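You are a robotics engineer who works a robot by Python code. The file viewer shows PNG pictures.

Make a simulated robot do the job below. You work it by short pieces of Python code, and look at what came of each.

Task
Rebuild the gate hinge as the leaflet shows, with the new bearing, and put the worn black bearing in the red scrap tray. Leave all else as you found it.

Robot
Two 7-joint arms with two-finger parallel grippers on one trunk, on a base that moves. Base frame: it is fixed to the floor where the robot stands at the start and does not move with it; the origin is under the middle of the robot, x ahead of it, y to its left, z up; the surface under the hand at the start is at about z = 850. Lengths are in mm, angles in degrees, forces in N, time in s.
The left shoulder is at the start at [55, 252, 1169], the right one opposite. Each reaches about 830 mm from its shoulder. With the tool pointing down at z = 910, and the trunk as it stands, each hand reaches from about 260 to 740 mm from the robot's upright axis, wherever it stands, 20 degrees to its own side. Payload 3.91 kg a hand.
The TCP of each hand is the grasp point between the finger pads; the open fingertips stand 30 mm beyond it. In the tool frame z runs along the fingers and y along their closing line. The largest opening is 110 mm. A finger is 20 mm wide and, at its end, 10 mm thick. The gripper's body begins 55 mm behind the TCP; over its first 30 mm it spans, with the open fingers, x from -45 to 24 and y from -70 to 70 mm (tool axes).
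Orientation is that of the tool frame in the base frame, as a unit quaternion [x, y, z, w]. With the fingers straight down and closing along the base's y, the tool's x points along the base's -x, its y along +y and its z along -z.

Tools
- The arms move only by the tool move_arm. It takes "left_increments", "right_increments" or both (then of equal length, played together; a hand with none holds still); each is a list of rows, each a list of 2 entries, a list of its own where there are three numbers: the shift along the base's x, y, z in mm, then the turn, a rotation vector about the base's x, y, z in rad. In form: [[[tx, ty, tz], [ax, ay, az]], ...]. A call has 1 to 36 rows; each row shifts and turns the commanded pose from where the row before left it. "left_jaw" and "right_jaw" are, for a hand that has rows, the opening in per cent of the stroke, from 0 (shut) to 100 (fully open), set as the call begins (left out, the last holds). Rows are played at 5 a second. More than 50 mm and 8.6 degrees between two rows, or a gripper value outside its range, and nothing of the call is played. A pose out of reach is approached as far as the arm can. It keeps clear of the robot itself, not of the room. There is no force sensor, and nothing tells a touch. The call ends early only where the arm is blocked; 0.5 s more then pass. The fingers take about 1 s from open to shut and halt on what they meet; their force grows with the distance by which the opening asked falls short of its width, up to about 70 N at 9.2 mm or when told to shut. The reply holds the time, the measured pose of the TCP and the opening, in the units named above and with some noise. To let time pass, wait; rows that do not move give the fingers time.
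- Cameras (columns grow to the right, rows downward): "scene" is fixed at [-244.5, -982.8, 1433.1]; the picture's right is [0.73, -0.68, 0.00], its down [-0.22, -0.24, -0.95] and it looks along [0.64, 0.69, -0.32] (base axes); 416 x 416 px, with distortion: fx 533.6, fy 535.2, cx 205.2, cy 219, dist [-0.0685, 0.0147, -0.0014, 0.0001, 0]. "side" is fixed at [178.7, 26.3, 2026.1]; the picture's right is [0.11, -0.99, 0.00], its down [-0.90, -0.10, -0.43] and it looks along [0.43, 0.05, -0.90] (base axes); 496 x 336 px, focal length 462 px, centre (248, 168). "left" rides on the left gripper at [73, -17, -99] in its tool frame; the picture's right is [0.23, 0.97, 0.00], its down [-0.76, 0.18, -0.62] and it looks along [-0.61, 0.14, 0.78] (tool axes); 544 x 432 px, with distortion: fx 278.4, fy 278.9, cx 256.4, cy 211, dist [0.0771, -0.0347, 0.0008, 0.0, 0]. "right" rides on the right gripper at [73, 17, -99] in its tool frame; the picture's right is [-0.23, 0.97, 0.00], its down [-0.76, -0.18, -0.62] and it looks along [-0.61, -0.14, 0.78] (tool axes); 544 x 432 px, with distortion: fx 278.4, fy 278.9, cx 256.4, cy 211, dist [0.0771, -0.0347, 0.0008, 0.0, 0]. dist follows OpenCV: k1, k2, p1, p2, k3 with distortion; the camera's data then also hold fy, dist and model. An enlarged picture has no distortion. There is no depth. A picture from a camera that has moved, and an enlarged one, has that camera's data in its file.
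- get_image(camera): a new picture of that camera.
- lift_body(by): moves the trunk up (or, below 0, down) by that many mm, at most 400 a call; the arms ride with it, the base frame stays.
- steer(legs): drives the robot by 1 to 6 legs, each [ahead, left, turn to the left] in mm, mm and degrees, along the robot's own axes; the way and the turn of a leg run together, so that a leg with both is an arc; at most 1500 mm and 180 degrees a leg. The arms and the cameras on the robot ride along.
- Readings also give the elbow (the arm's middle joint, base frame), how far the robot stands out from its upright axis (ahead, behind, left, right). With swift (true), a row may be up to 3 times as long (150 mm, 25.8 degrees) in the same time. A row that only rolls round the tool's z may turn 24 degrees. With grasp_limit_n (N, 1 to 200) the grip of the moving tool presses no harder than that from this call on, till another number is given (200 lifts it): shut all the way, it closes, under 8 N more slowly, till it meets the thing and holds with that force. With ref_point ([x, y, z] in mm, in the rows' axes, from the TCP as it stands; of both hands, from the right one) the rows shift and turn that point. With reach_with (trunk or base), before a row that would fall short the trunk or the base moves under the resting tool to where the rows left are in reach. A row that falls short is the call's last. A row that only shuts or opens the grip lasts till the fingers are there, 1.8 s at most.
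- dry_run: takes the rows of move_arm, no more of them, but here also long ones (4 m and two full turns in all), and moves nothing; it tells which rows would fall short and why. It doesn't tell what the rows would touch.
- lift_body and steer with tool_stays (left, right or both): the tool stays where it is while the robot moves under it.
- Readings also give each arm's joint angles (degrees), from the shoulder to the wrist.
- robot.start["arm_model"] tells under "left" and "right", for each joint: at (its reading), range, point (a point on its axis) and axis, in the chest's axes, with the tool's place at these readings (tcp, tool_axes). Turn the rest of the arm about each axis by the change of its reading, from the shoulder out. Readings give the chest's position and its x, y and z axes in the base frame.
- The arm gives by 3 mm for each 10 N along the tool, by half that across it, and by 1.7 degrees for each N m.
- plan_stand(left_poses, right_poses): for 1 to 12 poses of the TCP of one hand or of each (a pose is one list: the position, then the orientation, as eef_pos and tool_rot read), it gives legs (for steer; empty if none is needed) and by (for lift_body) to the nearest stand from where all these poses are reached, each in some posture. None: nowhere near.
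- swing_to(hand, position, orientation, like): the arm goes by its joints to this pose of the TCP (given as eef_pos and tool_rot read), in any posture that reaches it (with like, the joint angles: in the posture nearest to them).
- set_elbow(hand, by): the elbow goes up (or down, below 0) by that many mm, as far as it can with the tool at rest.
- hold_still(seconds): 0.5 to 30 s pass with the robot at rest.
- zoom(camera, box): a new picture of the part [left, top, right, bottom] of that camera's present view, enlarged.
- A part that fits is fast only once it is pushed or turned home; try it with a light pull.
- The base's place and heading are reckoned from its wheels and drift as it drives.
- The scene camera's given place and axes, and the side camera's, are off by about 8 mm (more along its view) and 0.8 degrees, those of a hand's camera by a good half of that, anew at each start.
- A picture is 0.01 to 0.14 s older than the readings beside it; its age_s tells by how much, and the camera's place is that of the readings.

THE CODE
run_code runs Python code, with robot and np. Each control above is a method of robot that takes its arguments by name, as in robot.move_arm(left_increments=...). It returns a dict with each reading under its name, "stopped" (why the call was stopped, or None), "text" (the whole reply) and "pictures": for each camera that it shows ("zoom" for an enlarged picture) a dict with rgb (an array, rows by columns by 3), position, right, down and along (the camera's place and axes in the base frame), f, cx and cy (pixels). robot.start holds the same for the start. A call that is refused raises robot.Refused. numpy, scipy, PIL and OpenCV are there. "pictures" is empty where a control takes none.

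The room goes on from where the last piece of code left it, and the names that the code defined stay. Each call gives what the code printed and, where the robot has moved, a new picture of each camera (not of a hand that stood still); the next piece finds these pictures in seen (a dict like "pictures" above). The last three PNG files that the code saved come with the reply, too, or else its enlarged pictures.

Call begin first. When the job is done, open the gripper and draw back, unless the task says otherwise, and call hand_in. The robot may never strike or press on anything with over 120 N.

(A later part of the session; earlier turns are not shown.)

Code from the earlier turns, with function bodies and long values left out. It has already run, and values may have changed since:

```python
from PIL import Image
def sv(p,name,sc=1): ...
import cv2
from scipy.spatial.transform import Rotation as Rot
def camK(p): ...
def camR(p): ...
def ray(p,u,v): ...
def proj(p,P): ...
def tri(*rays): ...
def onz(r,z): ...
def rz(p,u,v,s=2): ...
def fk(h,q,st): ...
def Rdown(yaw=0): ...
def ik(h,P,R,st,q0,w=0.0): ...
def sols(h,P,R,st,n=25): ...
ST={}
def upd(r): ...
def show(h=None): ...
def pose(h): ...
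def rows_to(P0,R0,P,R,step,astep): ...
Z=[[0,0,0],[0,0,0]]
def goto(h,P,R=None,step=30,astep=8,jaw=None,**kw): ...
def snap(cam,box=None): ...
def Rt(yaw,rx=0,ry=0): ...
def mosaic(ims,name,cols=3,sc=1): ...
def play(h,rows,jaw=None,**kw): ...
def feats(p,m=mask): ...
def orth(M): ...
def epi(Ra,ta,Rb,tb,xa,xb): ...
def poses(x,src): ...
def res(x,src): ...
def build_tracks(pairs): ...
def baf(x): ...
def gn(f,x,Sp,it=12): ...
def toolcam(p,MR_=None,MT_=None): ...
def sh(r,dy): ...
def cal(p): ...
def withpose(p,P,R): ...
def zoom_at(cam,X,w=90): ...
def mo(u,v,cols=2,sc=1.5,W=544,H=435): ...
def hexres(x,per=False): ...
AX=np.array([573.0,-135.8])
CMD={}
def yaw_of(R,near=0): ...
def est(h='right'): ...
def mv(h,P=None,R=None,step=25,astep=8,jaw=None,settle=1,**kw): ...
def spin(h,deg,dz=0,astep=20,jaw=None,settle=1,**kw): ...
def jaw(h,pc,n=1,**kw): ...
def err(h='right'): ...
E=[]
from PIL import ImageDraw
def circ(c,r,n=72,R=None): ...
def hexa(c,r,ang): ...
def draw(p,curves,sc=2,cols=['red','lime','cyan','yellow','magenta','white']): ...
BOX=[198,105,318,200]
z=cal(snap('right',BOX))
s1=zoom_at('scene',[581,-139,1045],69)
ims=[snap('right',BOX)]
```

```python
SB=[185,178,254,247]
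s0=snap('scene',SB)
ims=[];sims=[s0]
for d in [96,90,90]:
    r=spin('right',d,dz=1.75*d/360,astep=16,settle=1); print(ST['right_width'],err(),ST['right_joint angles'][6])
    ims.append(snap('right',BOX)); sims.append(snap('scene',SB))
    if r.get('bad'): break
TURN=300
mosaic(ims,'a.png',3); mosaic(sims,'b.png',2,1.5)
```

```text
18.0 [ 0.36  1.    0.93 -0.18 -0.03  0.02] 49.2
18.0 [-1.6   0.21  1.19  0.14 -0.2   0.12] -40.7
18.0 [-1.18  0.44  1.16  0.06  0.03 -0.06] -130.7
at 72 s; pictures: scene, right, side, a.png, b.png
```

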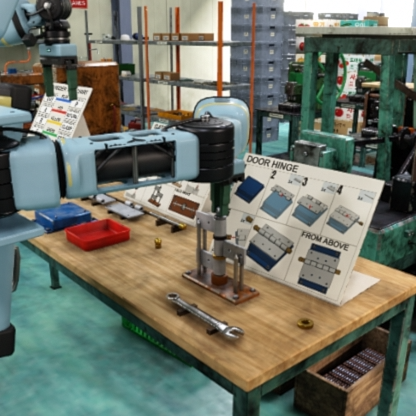

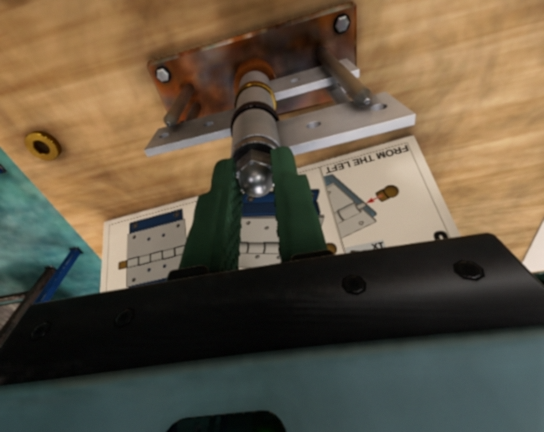

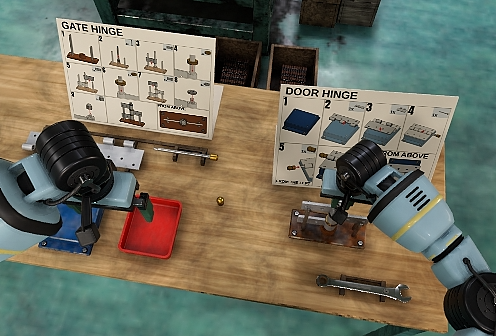

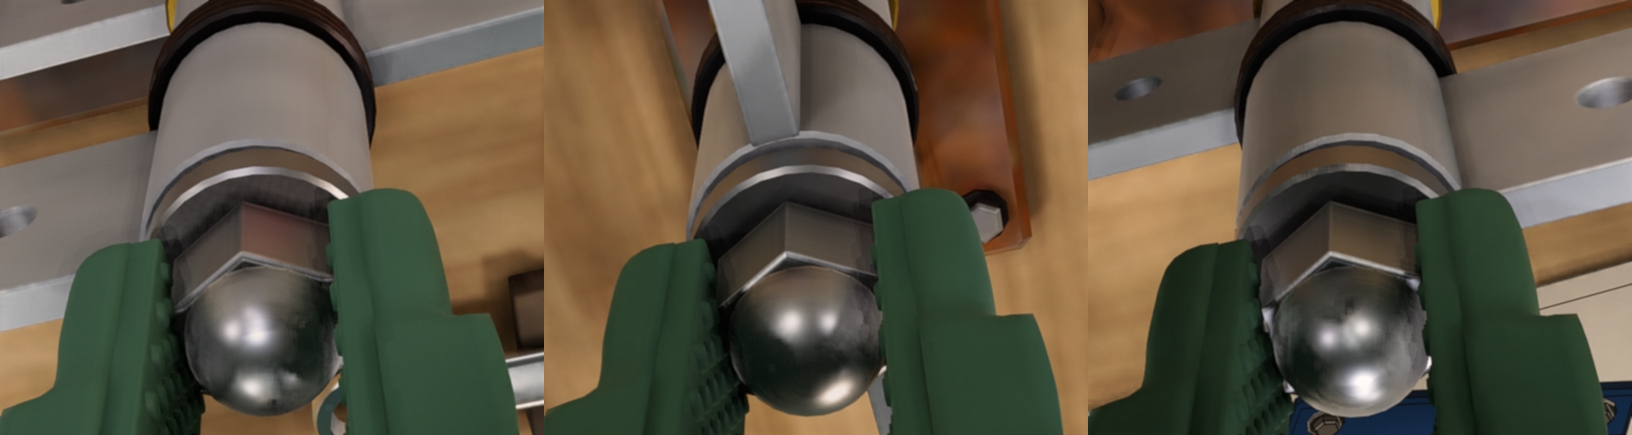

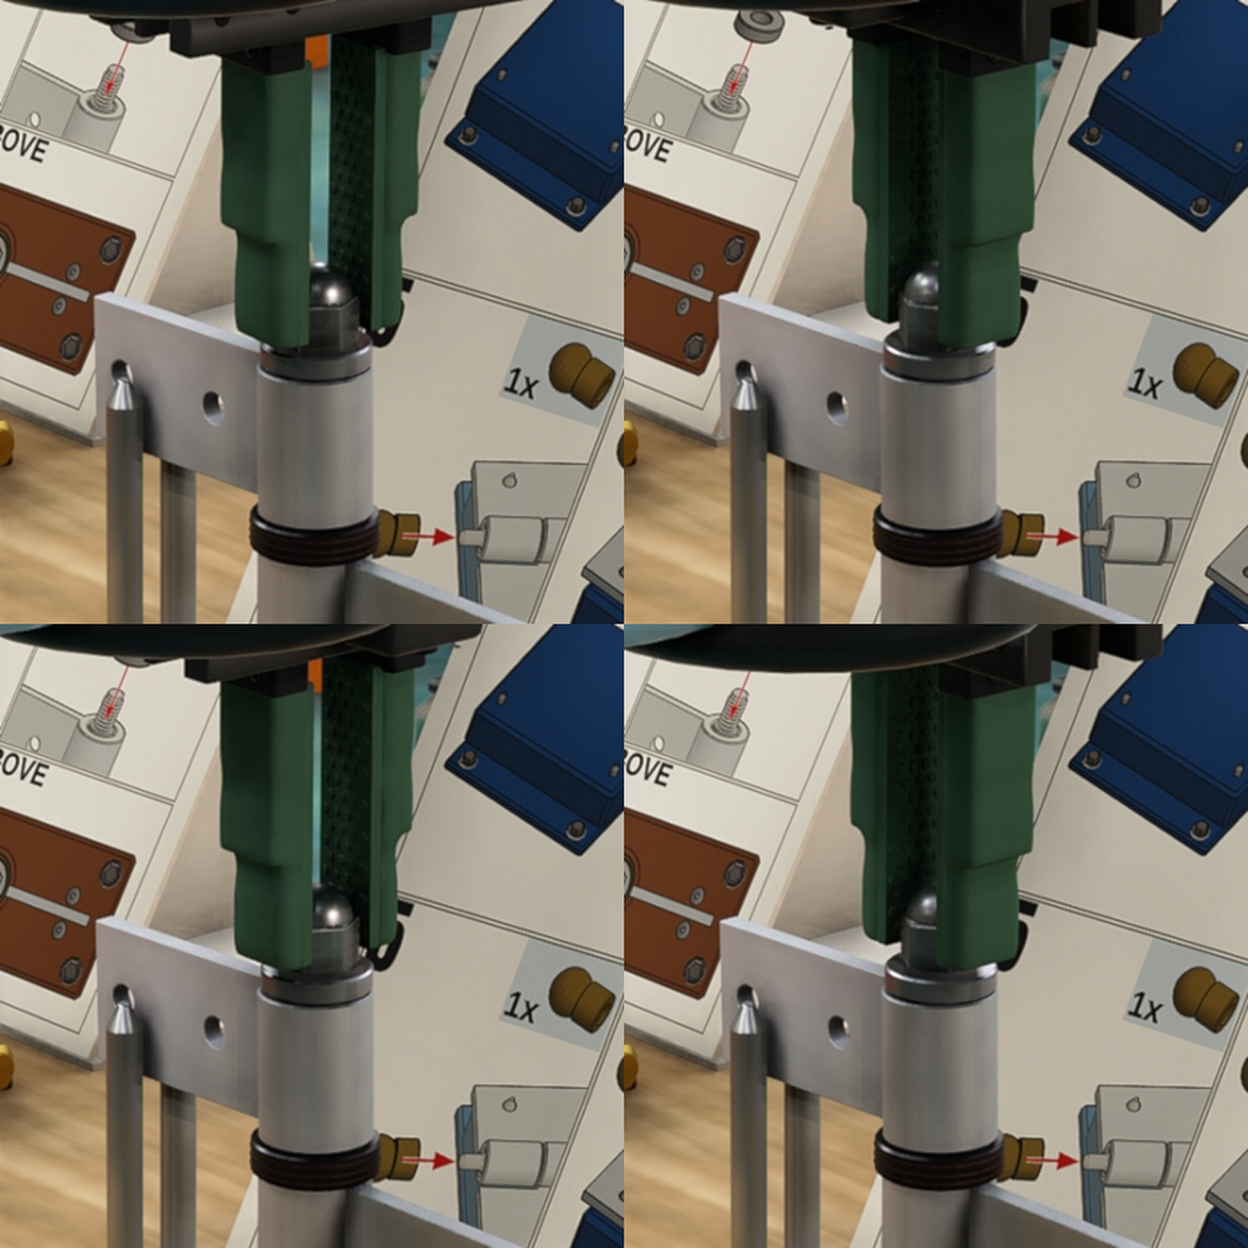

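```python
jaw('right',36,2)
spin('right',-300,astep=22); print(err()); show('right')
s2=snap('scene',SB); z=snap('right',BOX)
mosaic([s1['rgb'],s2['rgb']],'a.png',2,2); sv(draw(toolcam(z),[hexa([0,0,1064-1043.6],10.78,0),circ([0,0,32],14)]),'b.png')
```

```text
[-1.05  0.66  1.05 -0.38 -0.05 -0.1 ]
right [571.5, -134.9, 1065.7] [-0.478, 0.878, -0.003, -0.001] w 39.8 [103.2, 19.8, -92.6, 66.4, -87.5, 89.5, 169.5]
chest [-3.7, -0.2, 1250.4] [0.982, 0.0, -0.1888] t 76.4 [2.5, -2.5, 0.0]
at 76 s; pictures: scene, right, side, a.png, b.png
```

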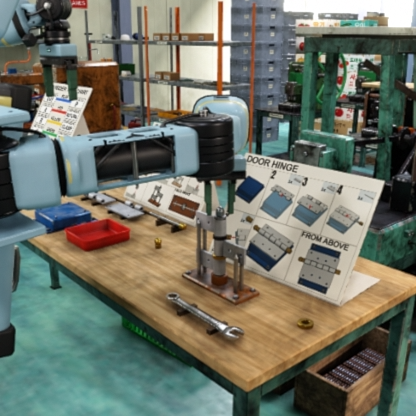

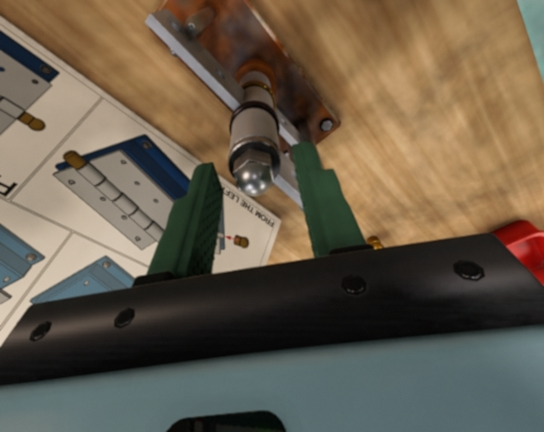

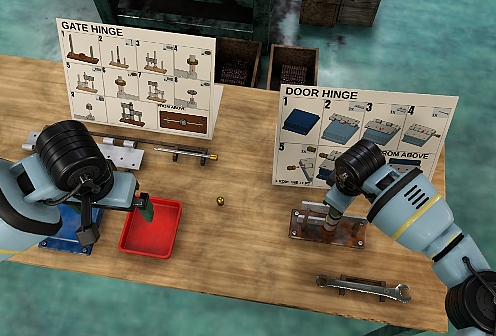

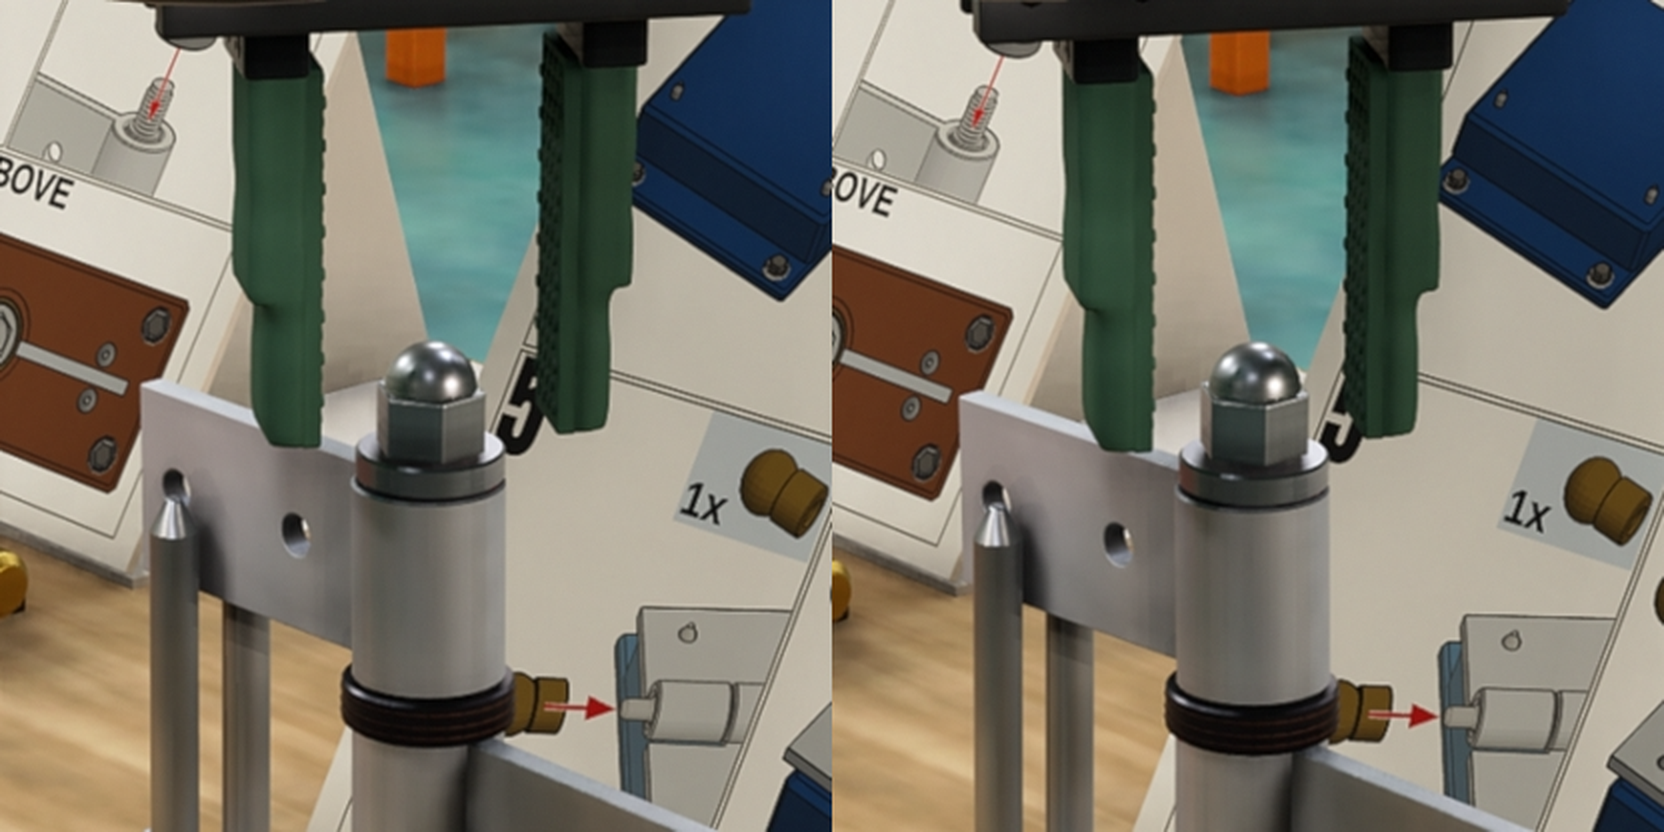

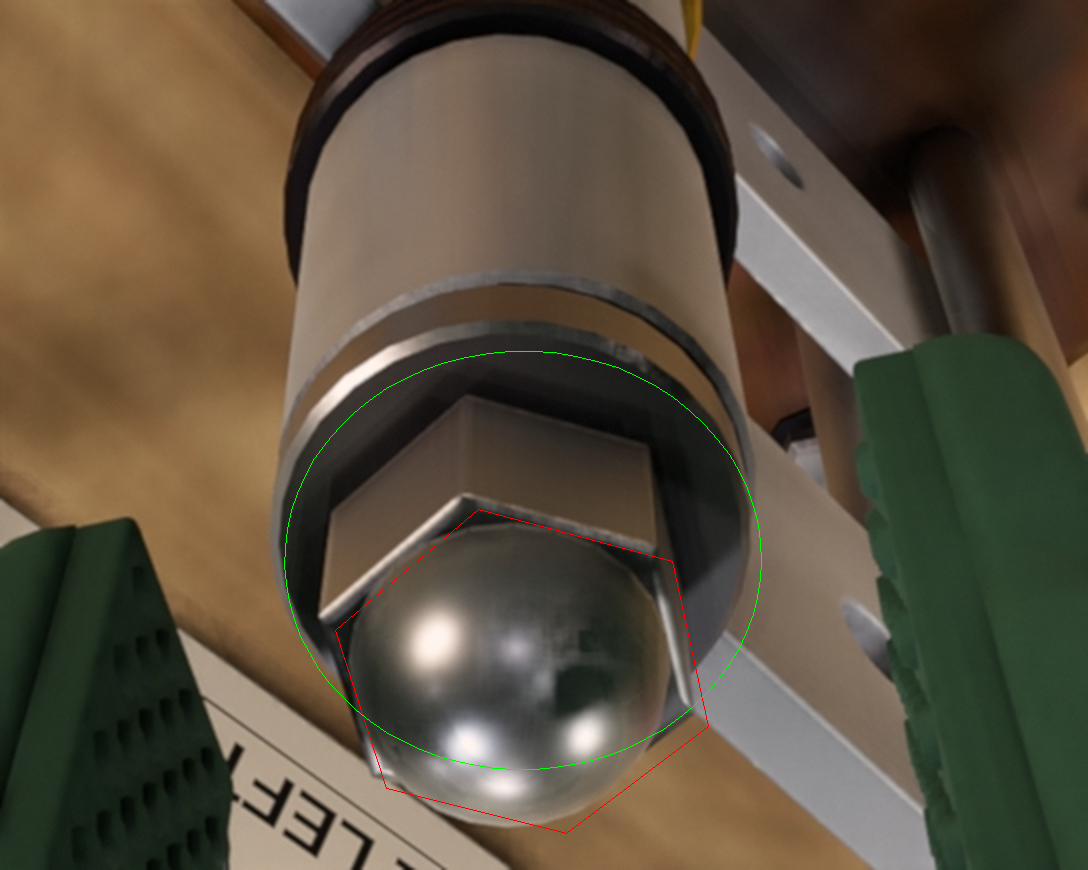

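```python
def unstroke():
    global TURN
    jaw('right',0,1); w0=ST['right_width']
    r=spin('right',300,dz=1.75*300/360,astep=16); TURN+=300
    a=snap('scene',SB); e0=err()
    mv('right',CMD['right'][0]+[0,0,2.0],settle=2); b=snap('scene',SB); e1=err(); c=snap('right',BOX)
    mv('right',CMD['right'][0]-[0,0,2.0],settle=1)
    print(TURN,w0,ST['right_width'],e0,e1,CMD['right'][0])
    return a,b,c
def rewind():
    jaw('right',36,1); spin('right',-300,astep=22)
a,b,c=unstroke()
mosaic([a['rgb'][100:400,120:320],b['rgb'][100:400,120:320]],'a.png',2,3)
```

```text
600 17.9 17.9 [0.24 0.52 1.43 0.09 0.35 0.06] [-0.6   0.44 -1.35 -0.09  0.27 -0.09] [ 573.   -135.8  1065.89]
at 83 s; pictures: scene, right, side, a.png
```

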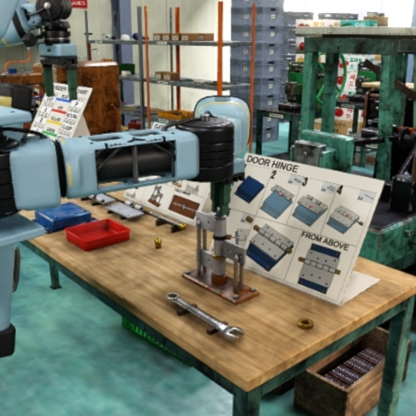

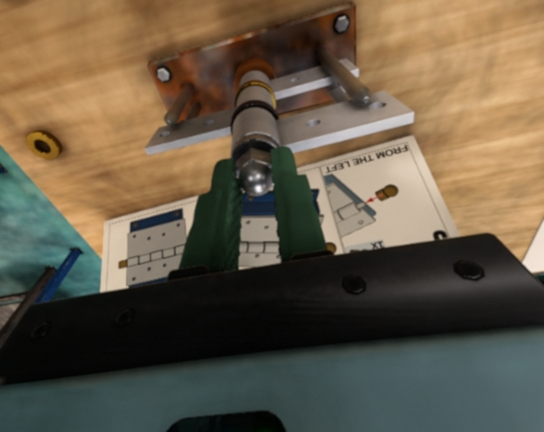

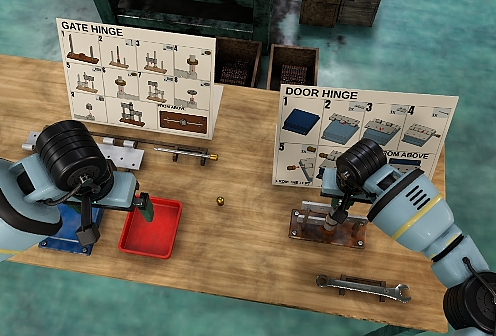

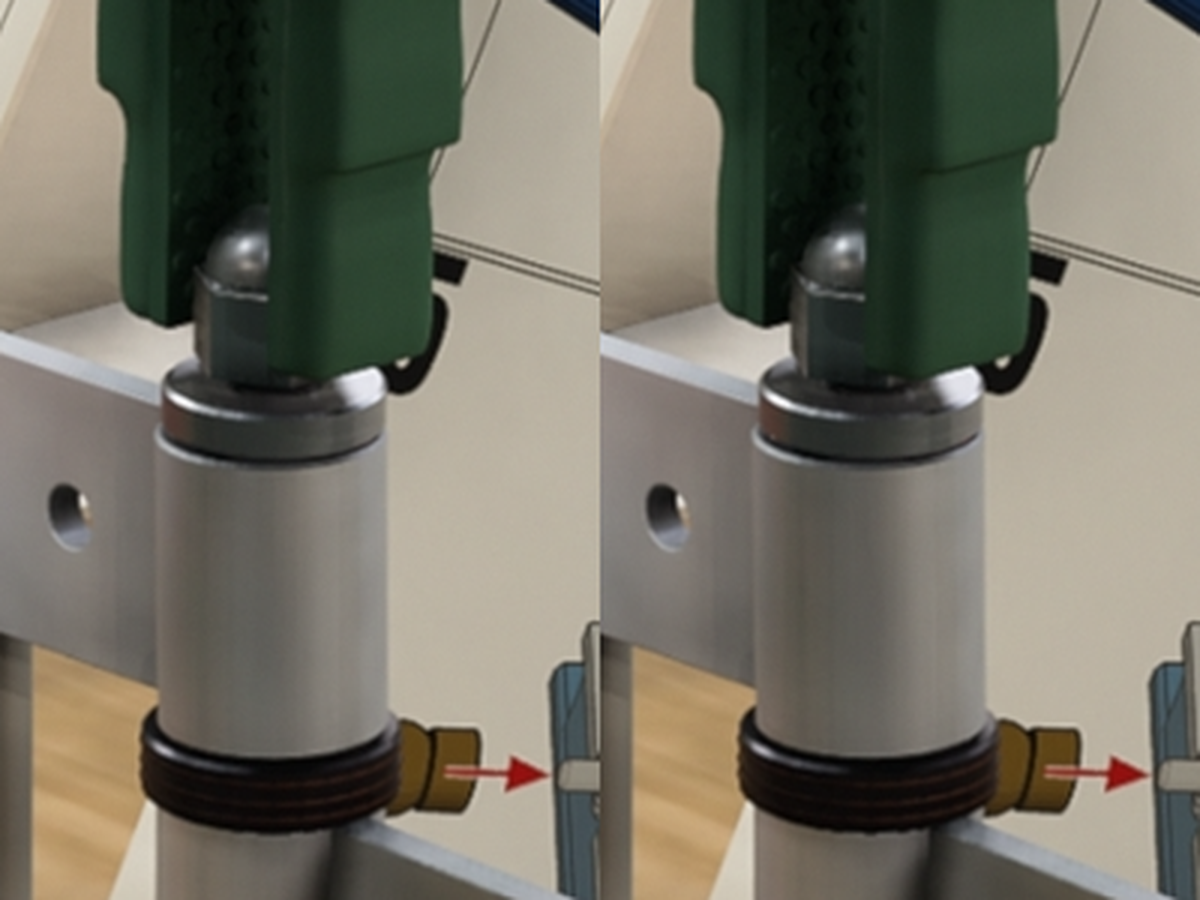

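```python
def shift(a,b,box,m=20):
    l,t,r_,bt=box
    A=cv2.cvtColor(a['rgb'],cv2.COLOR_RGB2GRAY).astype(np.float32);B=cv2.cvtColor(b['rgb'],cv2.COLOR_RGB2GRAY).astype(np.float32)
    S=cv2.matchTemplate(B[t-m:bt+m,l-m:r_+m],A[t:bt,l:r_],cv2.TM_CCOEFF_NORMED);y,x=np.unravel_index(S.argmax(),S.shape)
    def sub(v,i): 
        return i+ (0.5*(v[i-1]-v[i+1])/(v[i-1]-2*v[i]+v[i+1]) if 0<i<len(v)-1 else 0)
    return np.array([sub(S[y],x)-m,sub(S[:,x],y)-m]),float(S.max())
print(shift(a,b,(150,110,275,190)))
ims=[]
for k in range(2):
    rewind(); a,b,c=unstroke(); d,q=shift(a,b,(150,100,275,185)); print('finger shift px',d,q,'stack',shift(a,b,(160,320,260,385)))
    ims+=[a['rgb'][100:400,120:320],b['rgb'][100:400,120:320]]
    if d[1]<-2: break
mosaic(ims,'a.png',4,2)
```

```text
(array([-1.12, -0.13]), 0.994333803653717)
900 17.7 17.7 [-0.22  0.67  1.53 -0.    0.4  -0.12] [ 0.    0.14 -0.76  0.01  0.48 -0.12] [ 573.   -135.8  1067.35]
finger shift px [ 1.25 -0.25] 0.9922395348548889 stack (array([ 0.79, -0.19]), 0.9951097965240479)
1200 17.8 17.8 [-0.08  0.77  2.25 -0.01  0.04 -0.  ] [-0.36  0.78  0.45  0.   -0.06 -0.08] [ 573.   -135.8  1068.81]
finger shift px [-1.09 -0.07] 0.9931176900863647 stack (array([-0.66, -0.1 ]), 0.9964177012443542)
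at 104 s; pictures: scene, right, side, a.png
```

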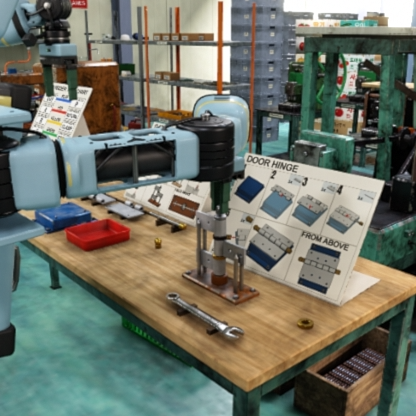

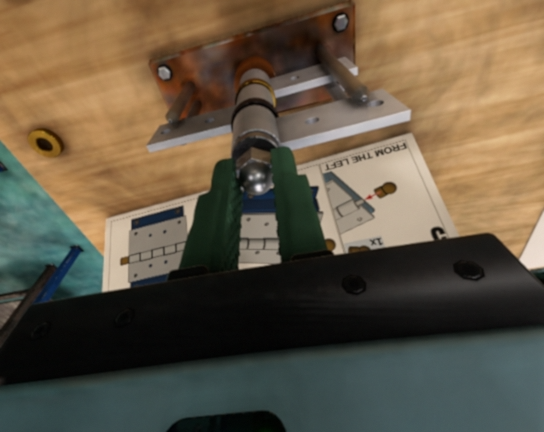

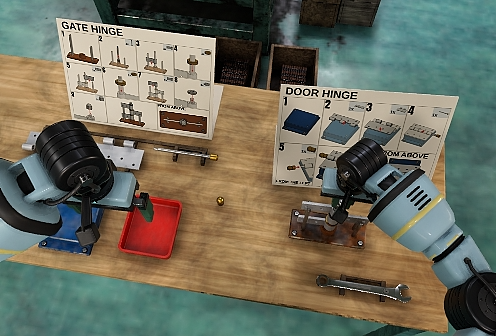

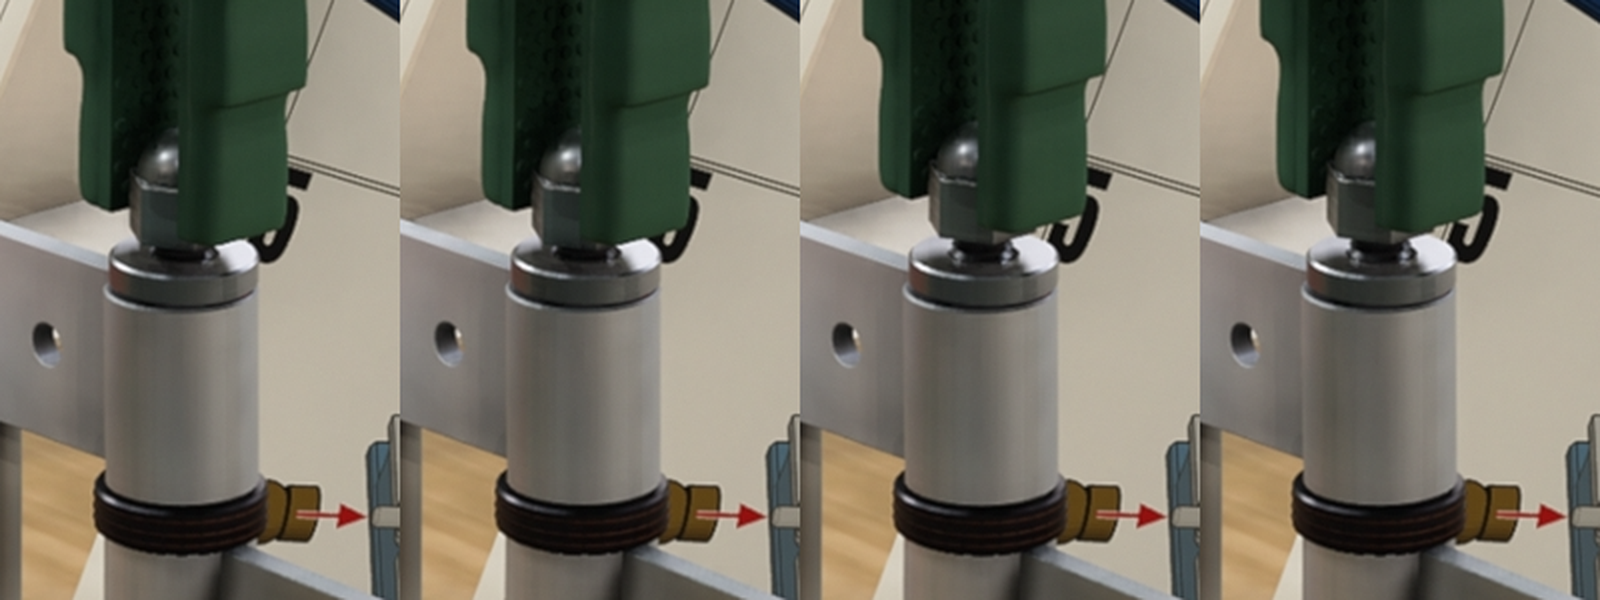

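```python
def pull(d=3.5):
    a=snap('scene',SB); e0=err()
    mv('right',CMD['right'][0]+[0,0,d],settle=2); b=snap('scene',SB); e1=err()
    s,q=shift(a,b,(150,90,275,175)); print(TURN,'pull: finger px',s,round(q,3),'stack',shift(a,b,(160,320,260,385))[0],e0[:3],e1[:3],ST['right_width'])
    free=s[1]<-2.5
    if not free: mv('right',CMD['right'][0]-[0,0,d],settle=1)
    return free,a,b
def unstroke():
    global TURN
    jaw('right',0,1)
    spin('right',300,dz=1.75*300/360,astep=16); TURN+=300
ims=[]
free,a,b=pull()
for k in range(2):
    if free: break
    rewind(); unstroke(); free,a,b=pull()
    ims+=[a['rgb'][100:400,120:320],b['rgb'][100:400,120:320]]
if not ims: ims=[a['rgb'][100:400,120:320],b['rgb'][100:400,120:320]]
mosaic(ims,'a.png',4,2); print(CMD['right'][0])
```

```text
1200 pull: finger px [ 0.08 -0.27] 0.999 stack [ 0.05 -0.19] [-1.06  0.45  3.23] [-0.85  0.74 -0.26] 17.8
1500 pull: finger px [-0.19 -8.97] 0.99 stack [-0.08  0.02] [-1.    0.79  2.36] [-0.23  0.65  2.18] 17.6
[ 573.   -135.8  1073.76]
at 115 s; pictures: scene, right, side, a.png
```

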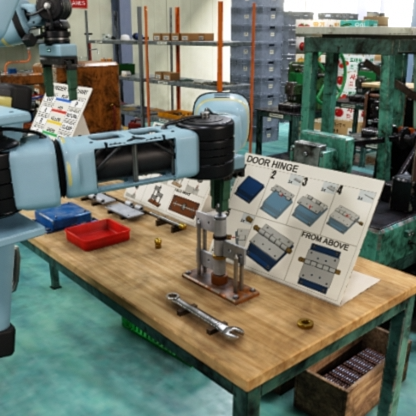

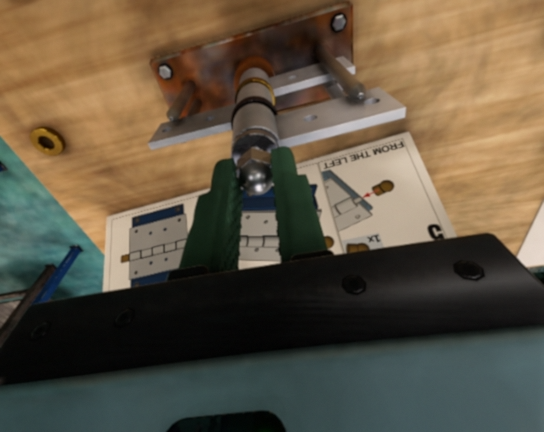

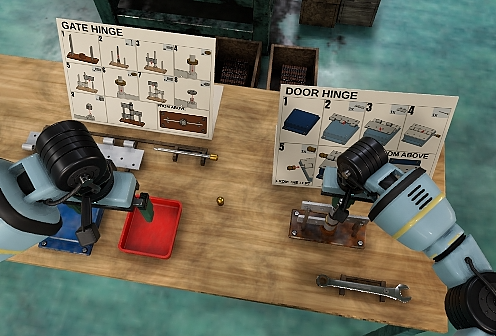

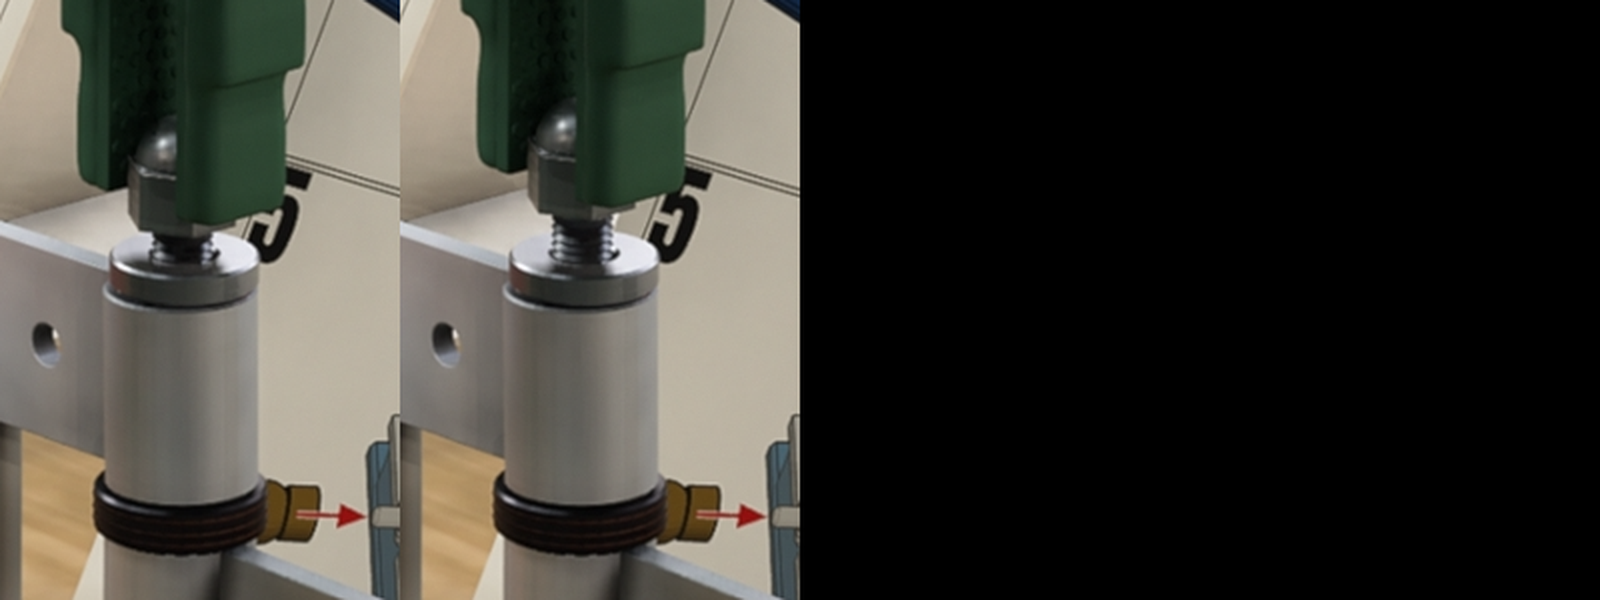

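```python
def sync(h='right'):
    e=err(h); CMD[h][0]=CMD[h][0]+e[:3]; return e
mv('right',CMD['right'][0]+[0,0,12],step=4)
mv('right',CMD['right'][0]+[0,0,25],step=12); print(sync())
nut_held=snap('right',BOX); sA=snap('scene',SB)
pin1=zoom_at('right',[*AX,1030],91)
mv('right',[520,-315,1110],Rt(0)); print(err())
mv('right',[520,-315,960]); print(err()); show('right')
mosaic([nut_held,pin1,sA],'a.png',3)
```

```text
[-0.32  0.12  2.72  0.13 -0.05  0.04]
[-0.89  0.57 -0.32  0.02  0.03  0.02]
[ 0.67 -1.34 -0.39  0.04 -0.04  0.  ]
right [521.2, -317.1, 959.4] [0.0, 1.0, 0.001, 0.0] w 17.6 [92.4, 47.2, -93.6, 83.9, -94.8, 79.6, -142.7]
chest [-2.6, -0.3, 1250.5] [0.9818, 0.0, -0.19] t 121.3 [2.5, -2.5, 0.0]
at 121 s; pictures: scene, right, side, a.png
```

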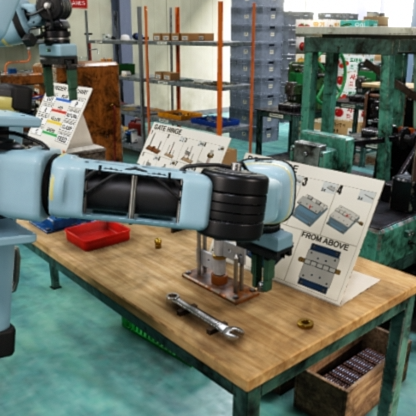

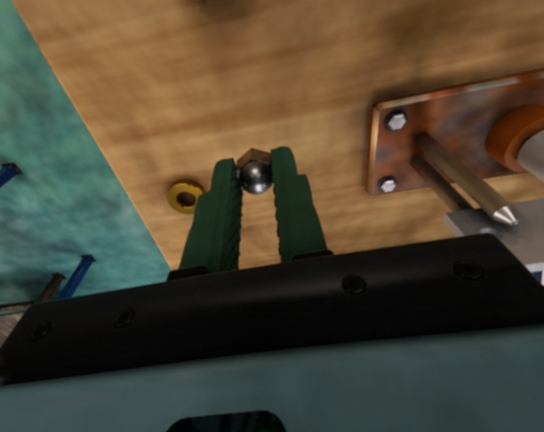

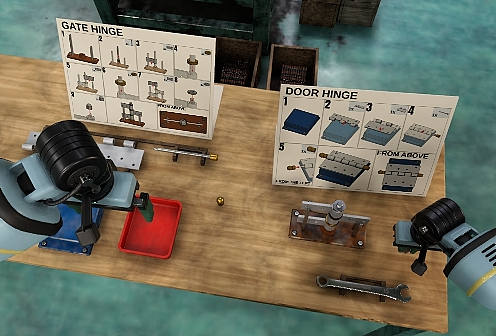

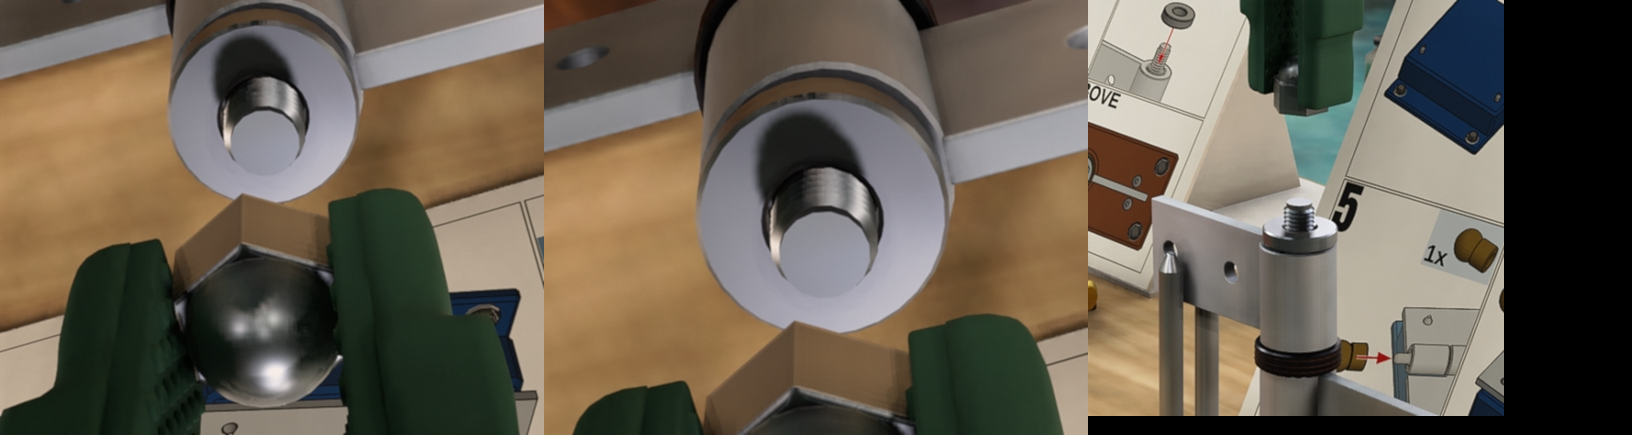

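```python
SC=robot.start['pictures']['scene']
OFFS=np.array([581,-139,1053.7])-np.array([573,-135.8,1050])
def sbox(X,w=69):
    u,v=proj(SC,np.array(X)+OFFS); return [u-w/2,v-w/2,u+w/2,v+w/2]
def green_box(p):
    im=p['rgb'].astype(int);g=(im[...,1]>im[...,0]+12)&(im[...,1]>im[...,2]+5)&(im[...,0]<90)
    return g
def descend(zs,box,tb,h='right'):
    ims=[];ref=None
    for z in zs:
        mv(h,[*CMD[h][0][:2],z],step=3,settle=2); p=snap('scene',box); ims.append(p)
        if ref is None: ref=p
        s,q=shift(ref,p,tb,m=45); e=err(h)
        print('cmd',round(z,1),'px',s,round(q,3),'est z',round(z+e[2],1),e[:2],e[3:],ST[h+'_width'])
    return ims
mv('right',[520,-315,890],step=15); sync()
bx=sbox([520,-315,870]); p=snap('scene',bx); sv(p,'a.png',2); print(CMD['right'][0])
```

```text
[ 519.1  -314.85  890.48]
at 123 s; pictures: scene, right, side, a.png
```

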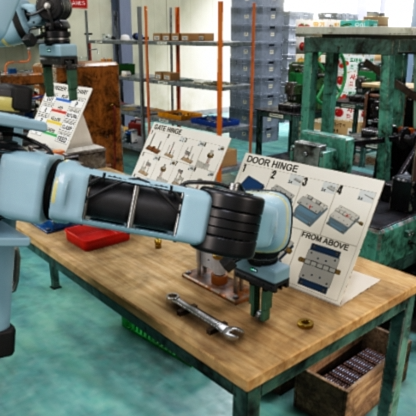

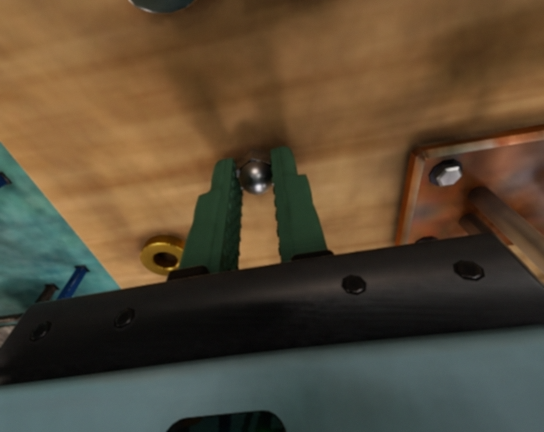

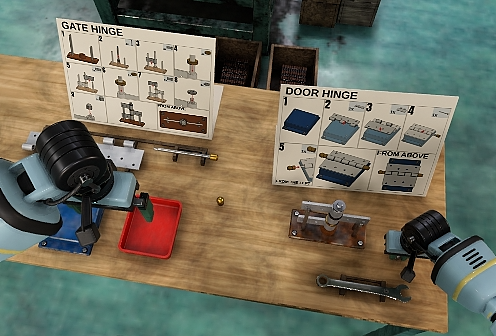

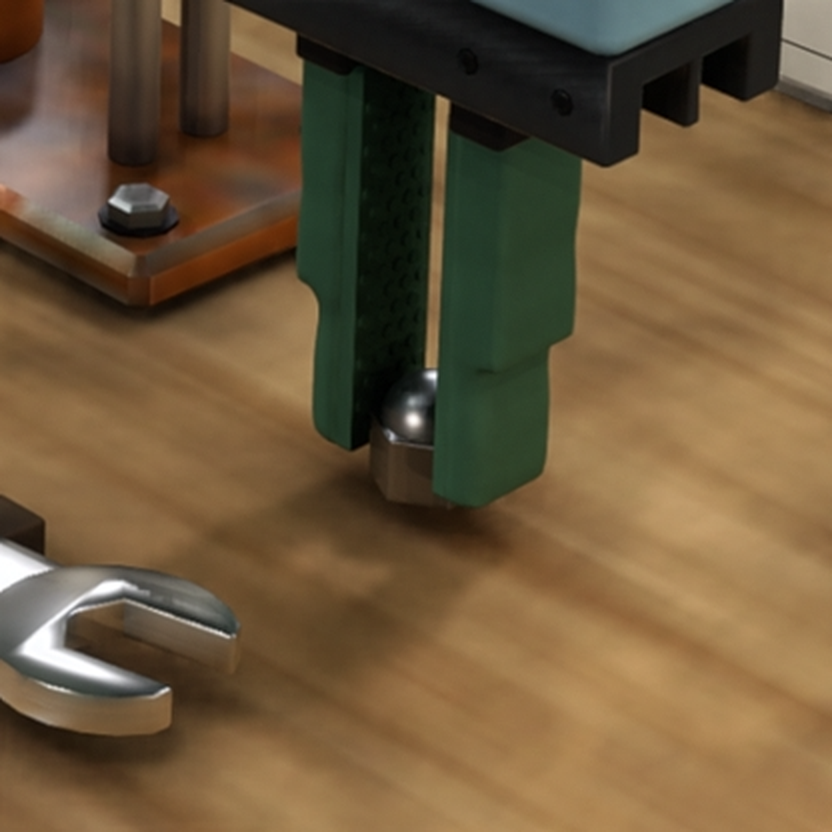

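```python
def descend(z0,dz,n,box,tb,h='right',ppm=2.3):
    ref=snap('scene',box); last=0; ims=[ref]
    for k in range(n):
        z=CMD[h][0][2]-dz
        mv(h,[*CMD[h][0][:2],z],step=3,settle=2); p=snap('scene',box); ims.append(p)
        s,q=shift(ims[-2],p,tb,m=20); e=err(h); last+=s[1]
        tb=(tb[0],tb[1]+int(round(s[1])),tb[2],tb[3]+int(round(s[1])))
        print('cmd',round(z,1),'px',s,round(q,3),'est z',round(z+e[2],1),e[:2],e[3:],ST[h+'_width'])
        if s[1]<0.35*dz*ppm: return True,ims
    return False,ims
hit,ims=descend(None,2,7,bx,(225,30,285,190))
sv(ims[-1],'a.png',2)
```

```text
cmd 888.5 px [0.22 2.67] 0.994 est z 888.8 [0.47 0.43] [ 0.07 -0.01  0.01] 17.6
cmd 886.5 px [-0.16  3.87] 0.995 est z 887.0 [0.94 0.07] [ 0.01  0.01 -0.  ] 17.6
cmd 884.5 px [0.13 5.51] 0.994 est z 885.1 [1.43 0.56] [ 0.05 -0.02  0.02] 17.6
cmd 882.5 px [-0.1   0.35] 0.994 est z 884.9 [1.51 0.6 ] [ 0.05 -0.03  0.01] 17.6
at 126 s; pictures: scene, right, side, a.png
```

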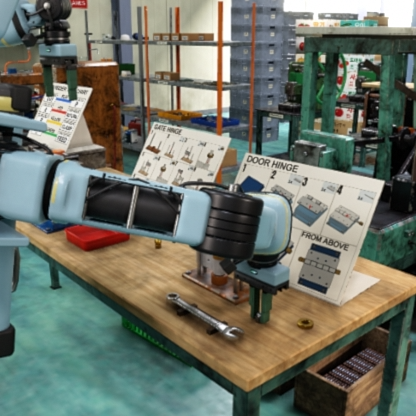

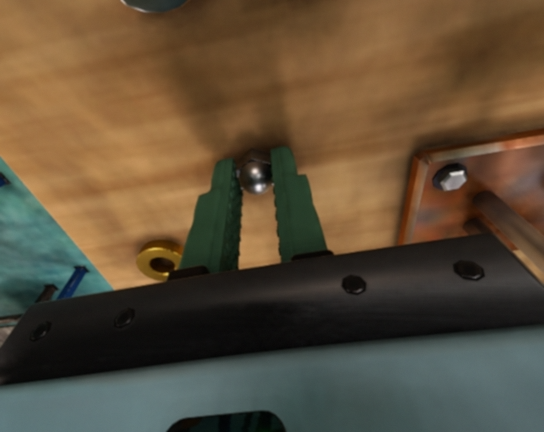

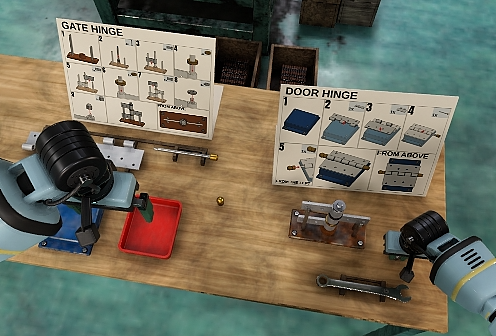

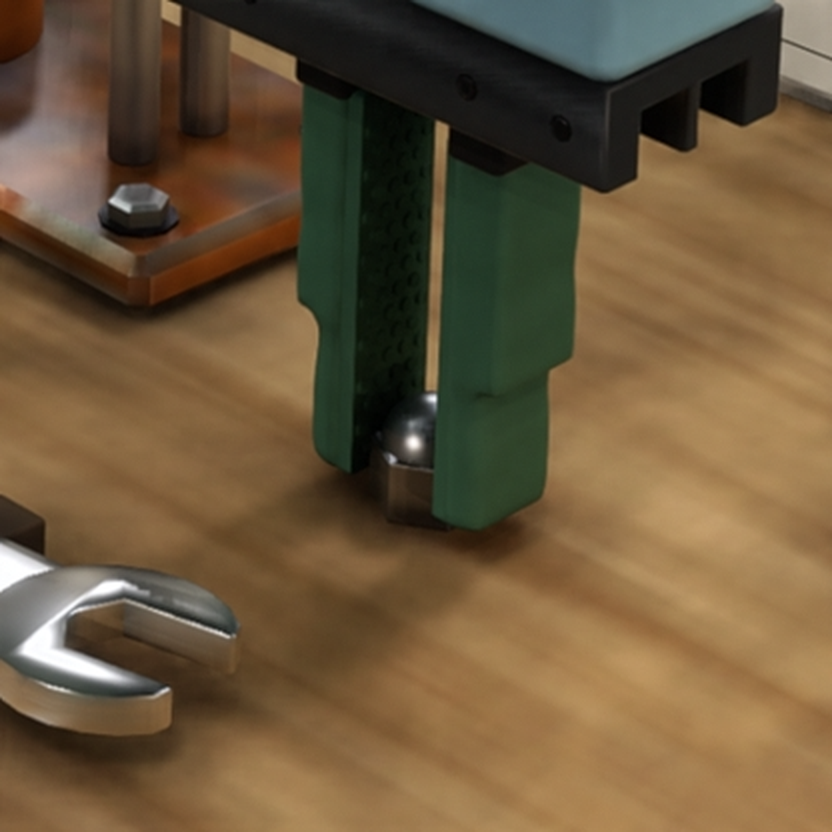

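```python
mv('right',CMD['right'][0]+[0,0,1.5]); NUTPOS=est()[0]; print(NUTPOS)
jaw('right',40,2); nutpark=cal(snap('right',BOX))
mv('right',CMD['right'][0]+[0,0,40],step=15)
nb=zoom_at('right',[580,-393,855],91)
mv('right',[520,-315,1110],step=35); 
mv('right',[*AX,1100],Rt(0),jaw=42); print(sync())
mv('right',[*AX,1075],settle=2); print(sync()); mv('right',[*AX,1075],settle=2)
z=cal(snap('right',BOX)); print(z['P'])
sv(draw(z,[circ([*AX,1032],14),circ([*AX,1026],14),circ([*AX,1042],5)]),'a.png'); mosaic([nutpark,nb],'b.png',2)
sv(snap('scene',SB),'c.png',2)
```

```text
[ 520.58 -314.21  884.88]
[-1.94  0.09 -0.58  0.03 -0.01 -0.11]
[ 1.32  0.5   1.24  0.07  0.01 -0.11]
[ 573.41 -134.78 1074.65]
at 133 s; pictures: scene, right, side, a.png, b.png, c.png
```

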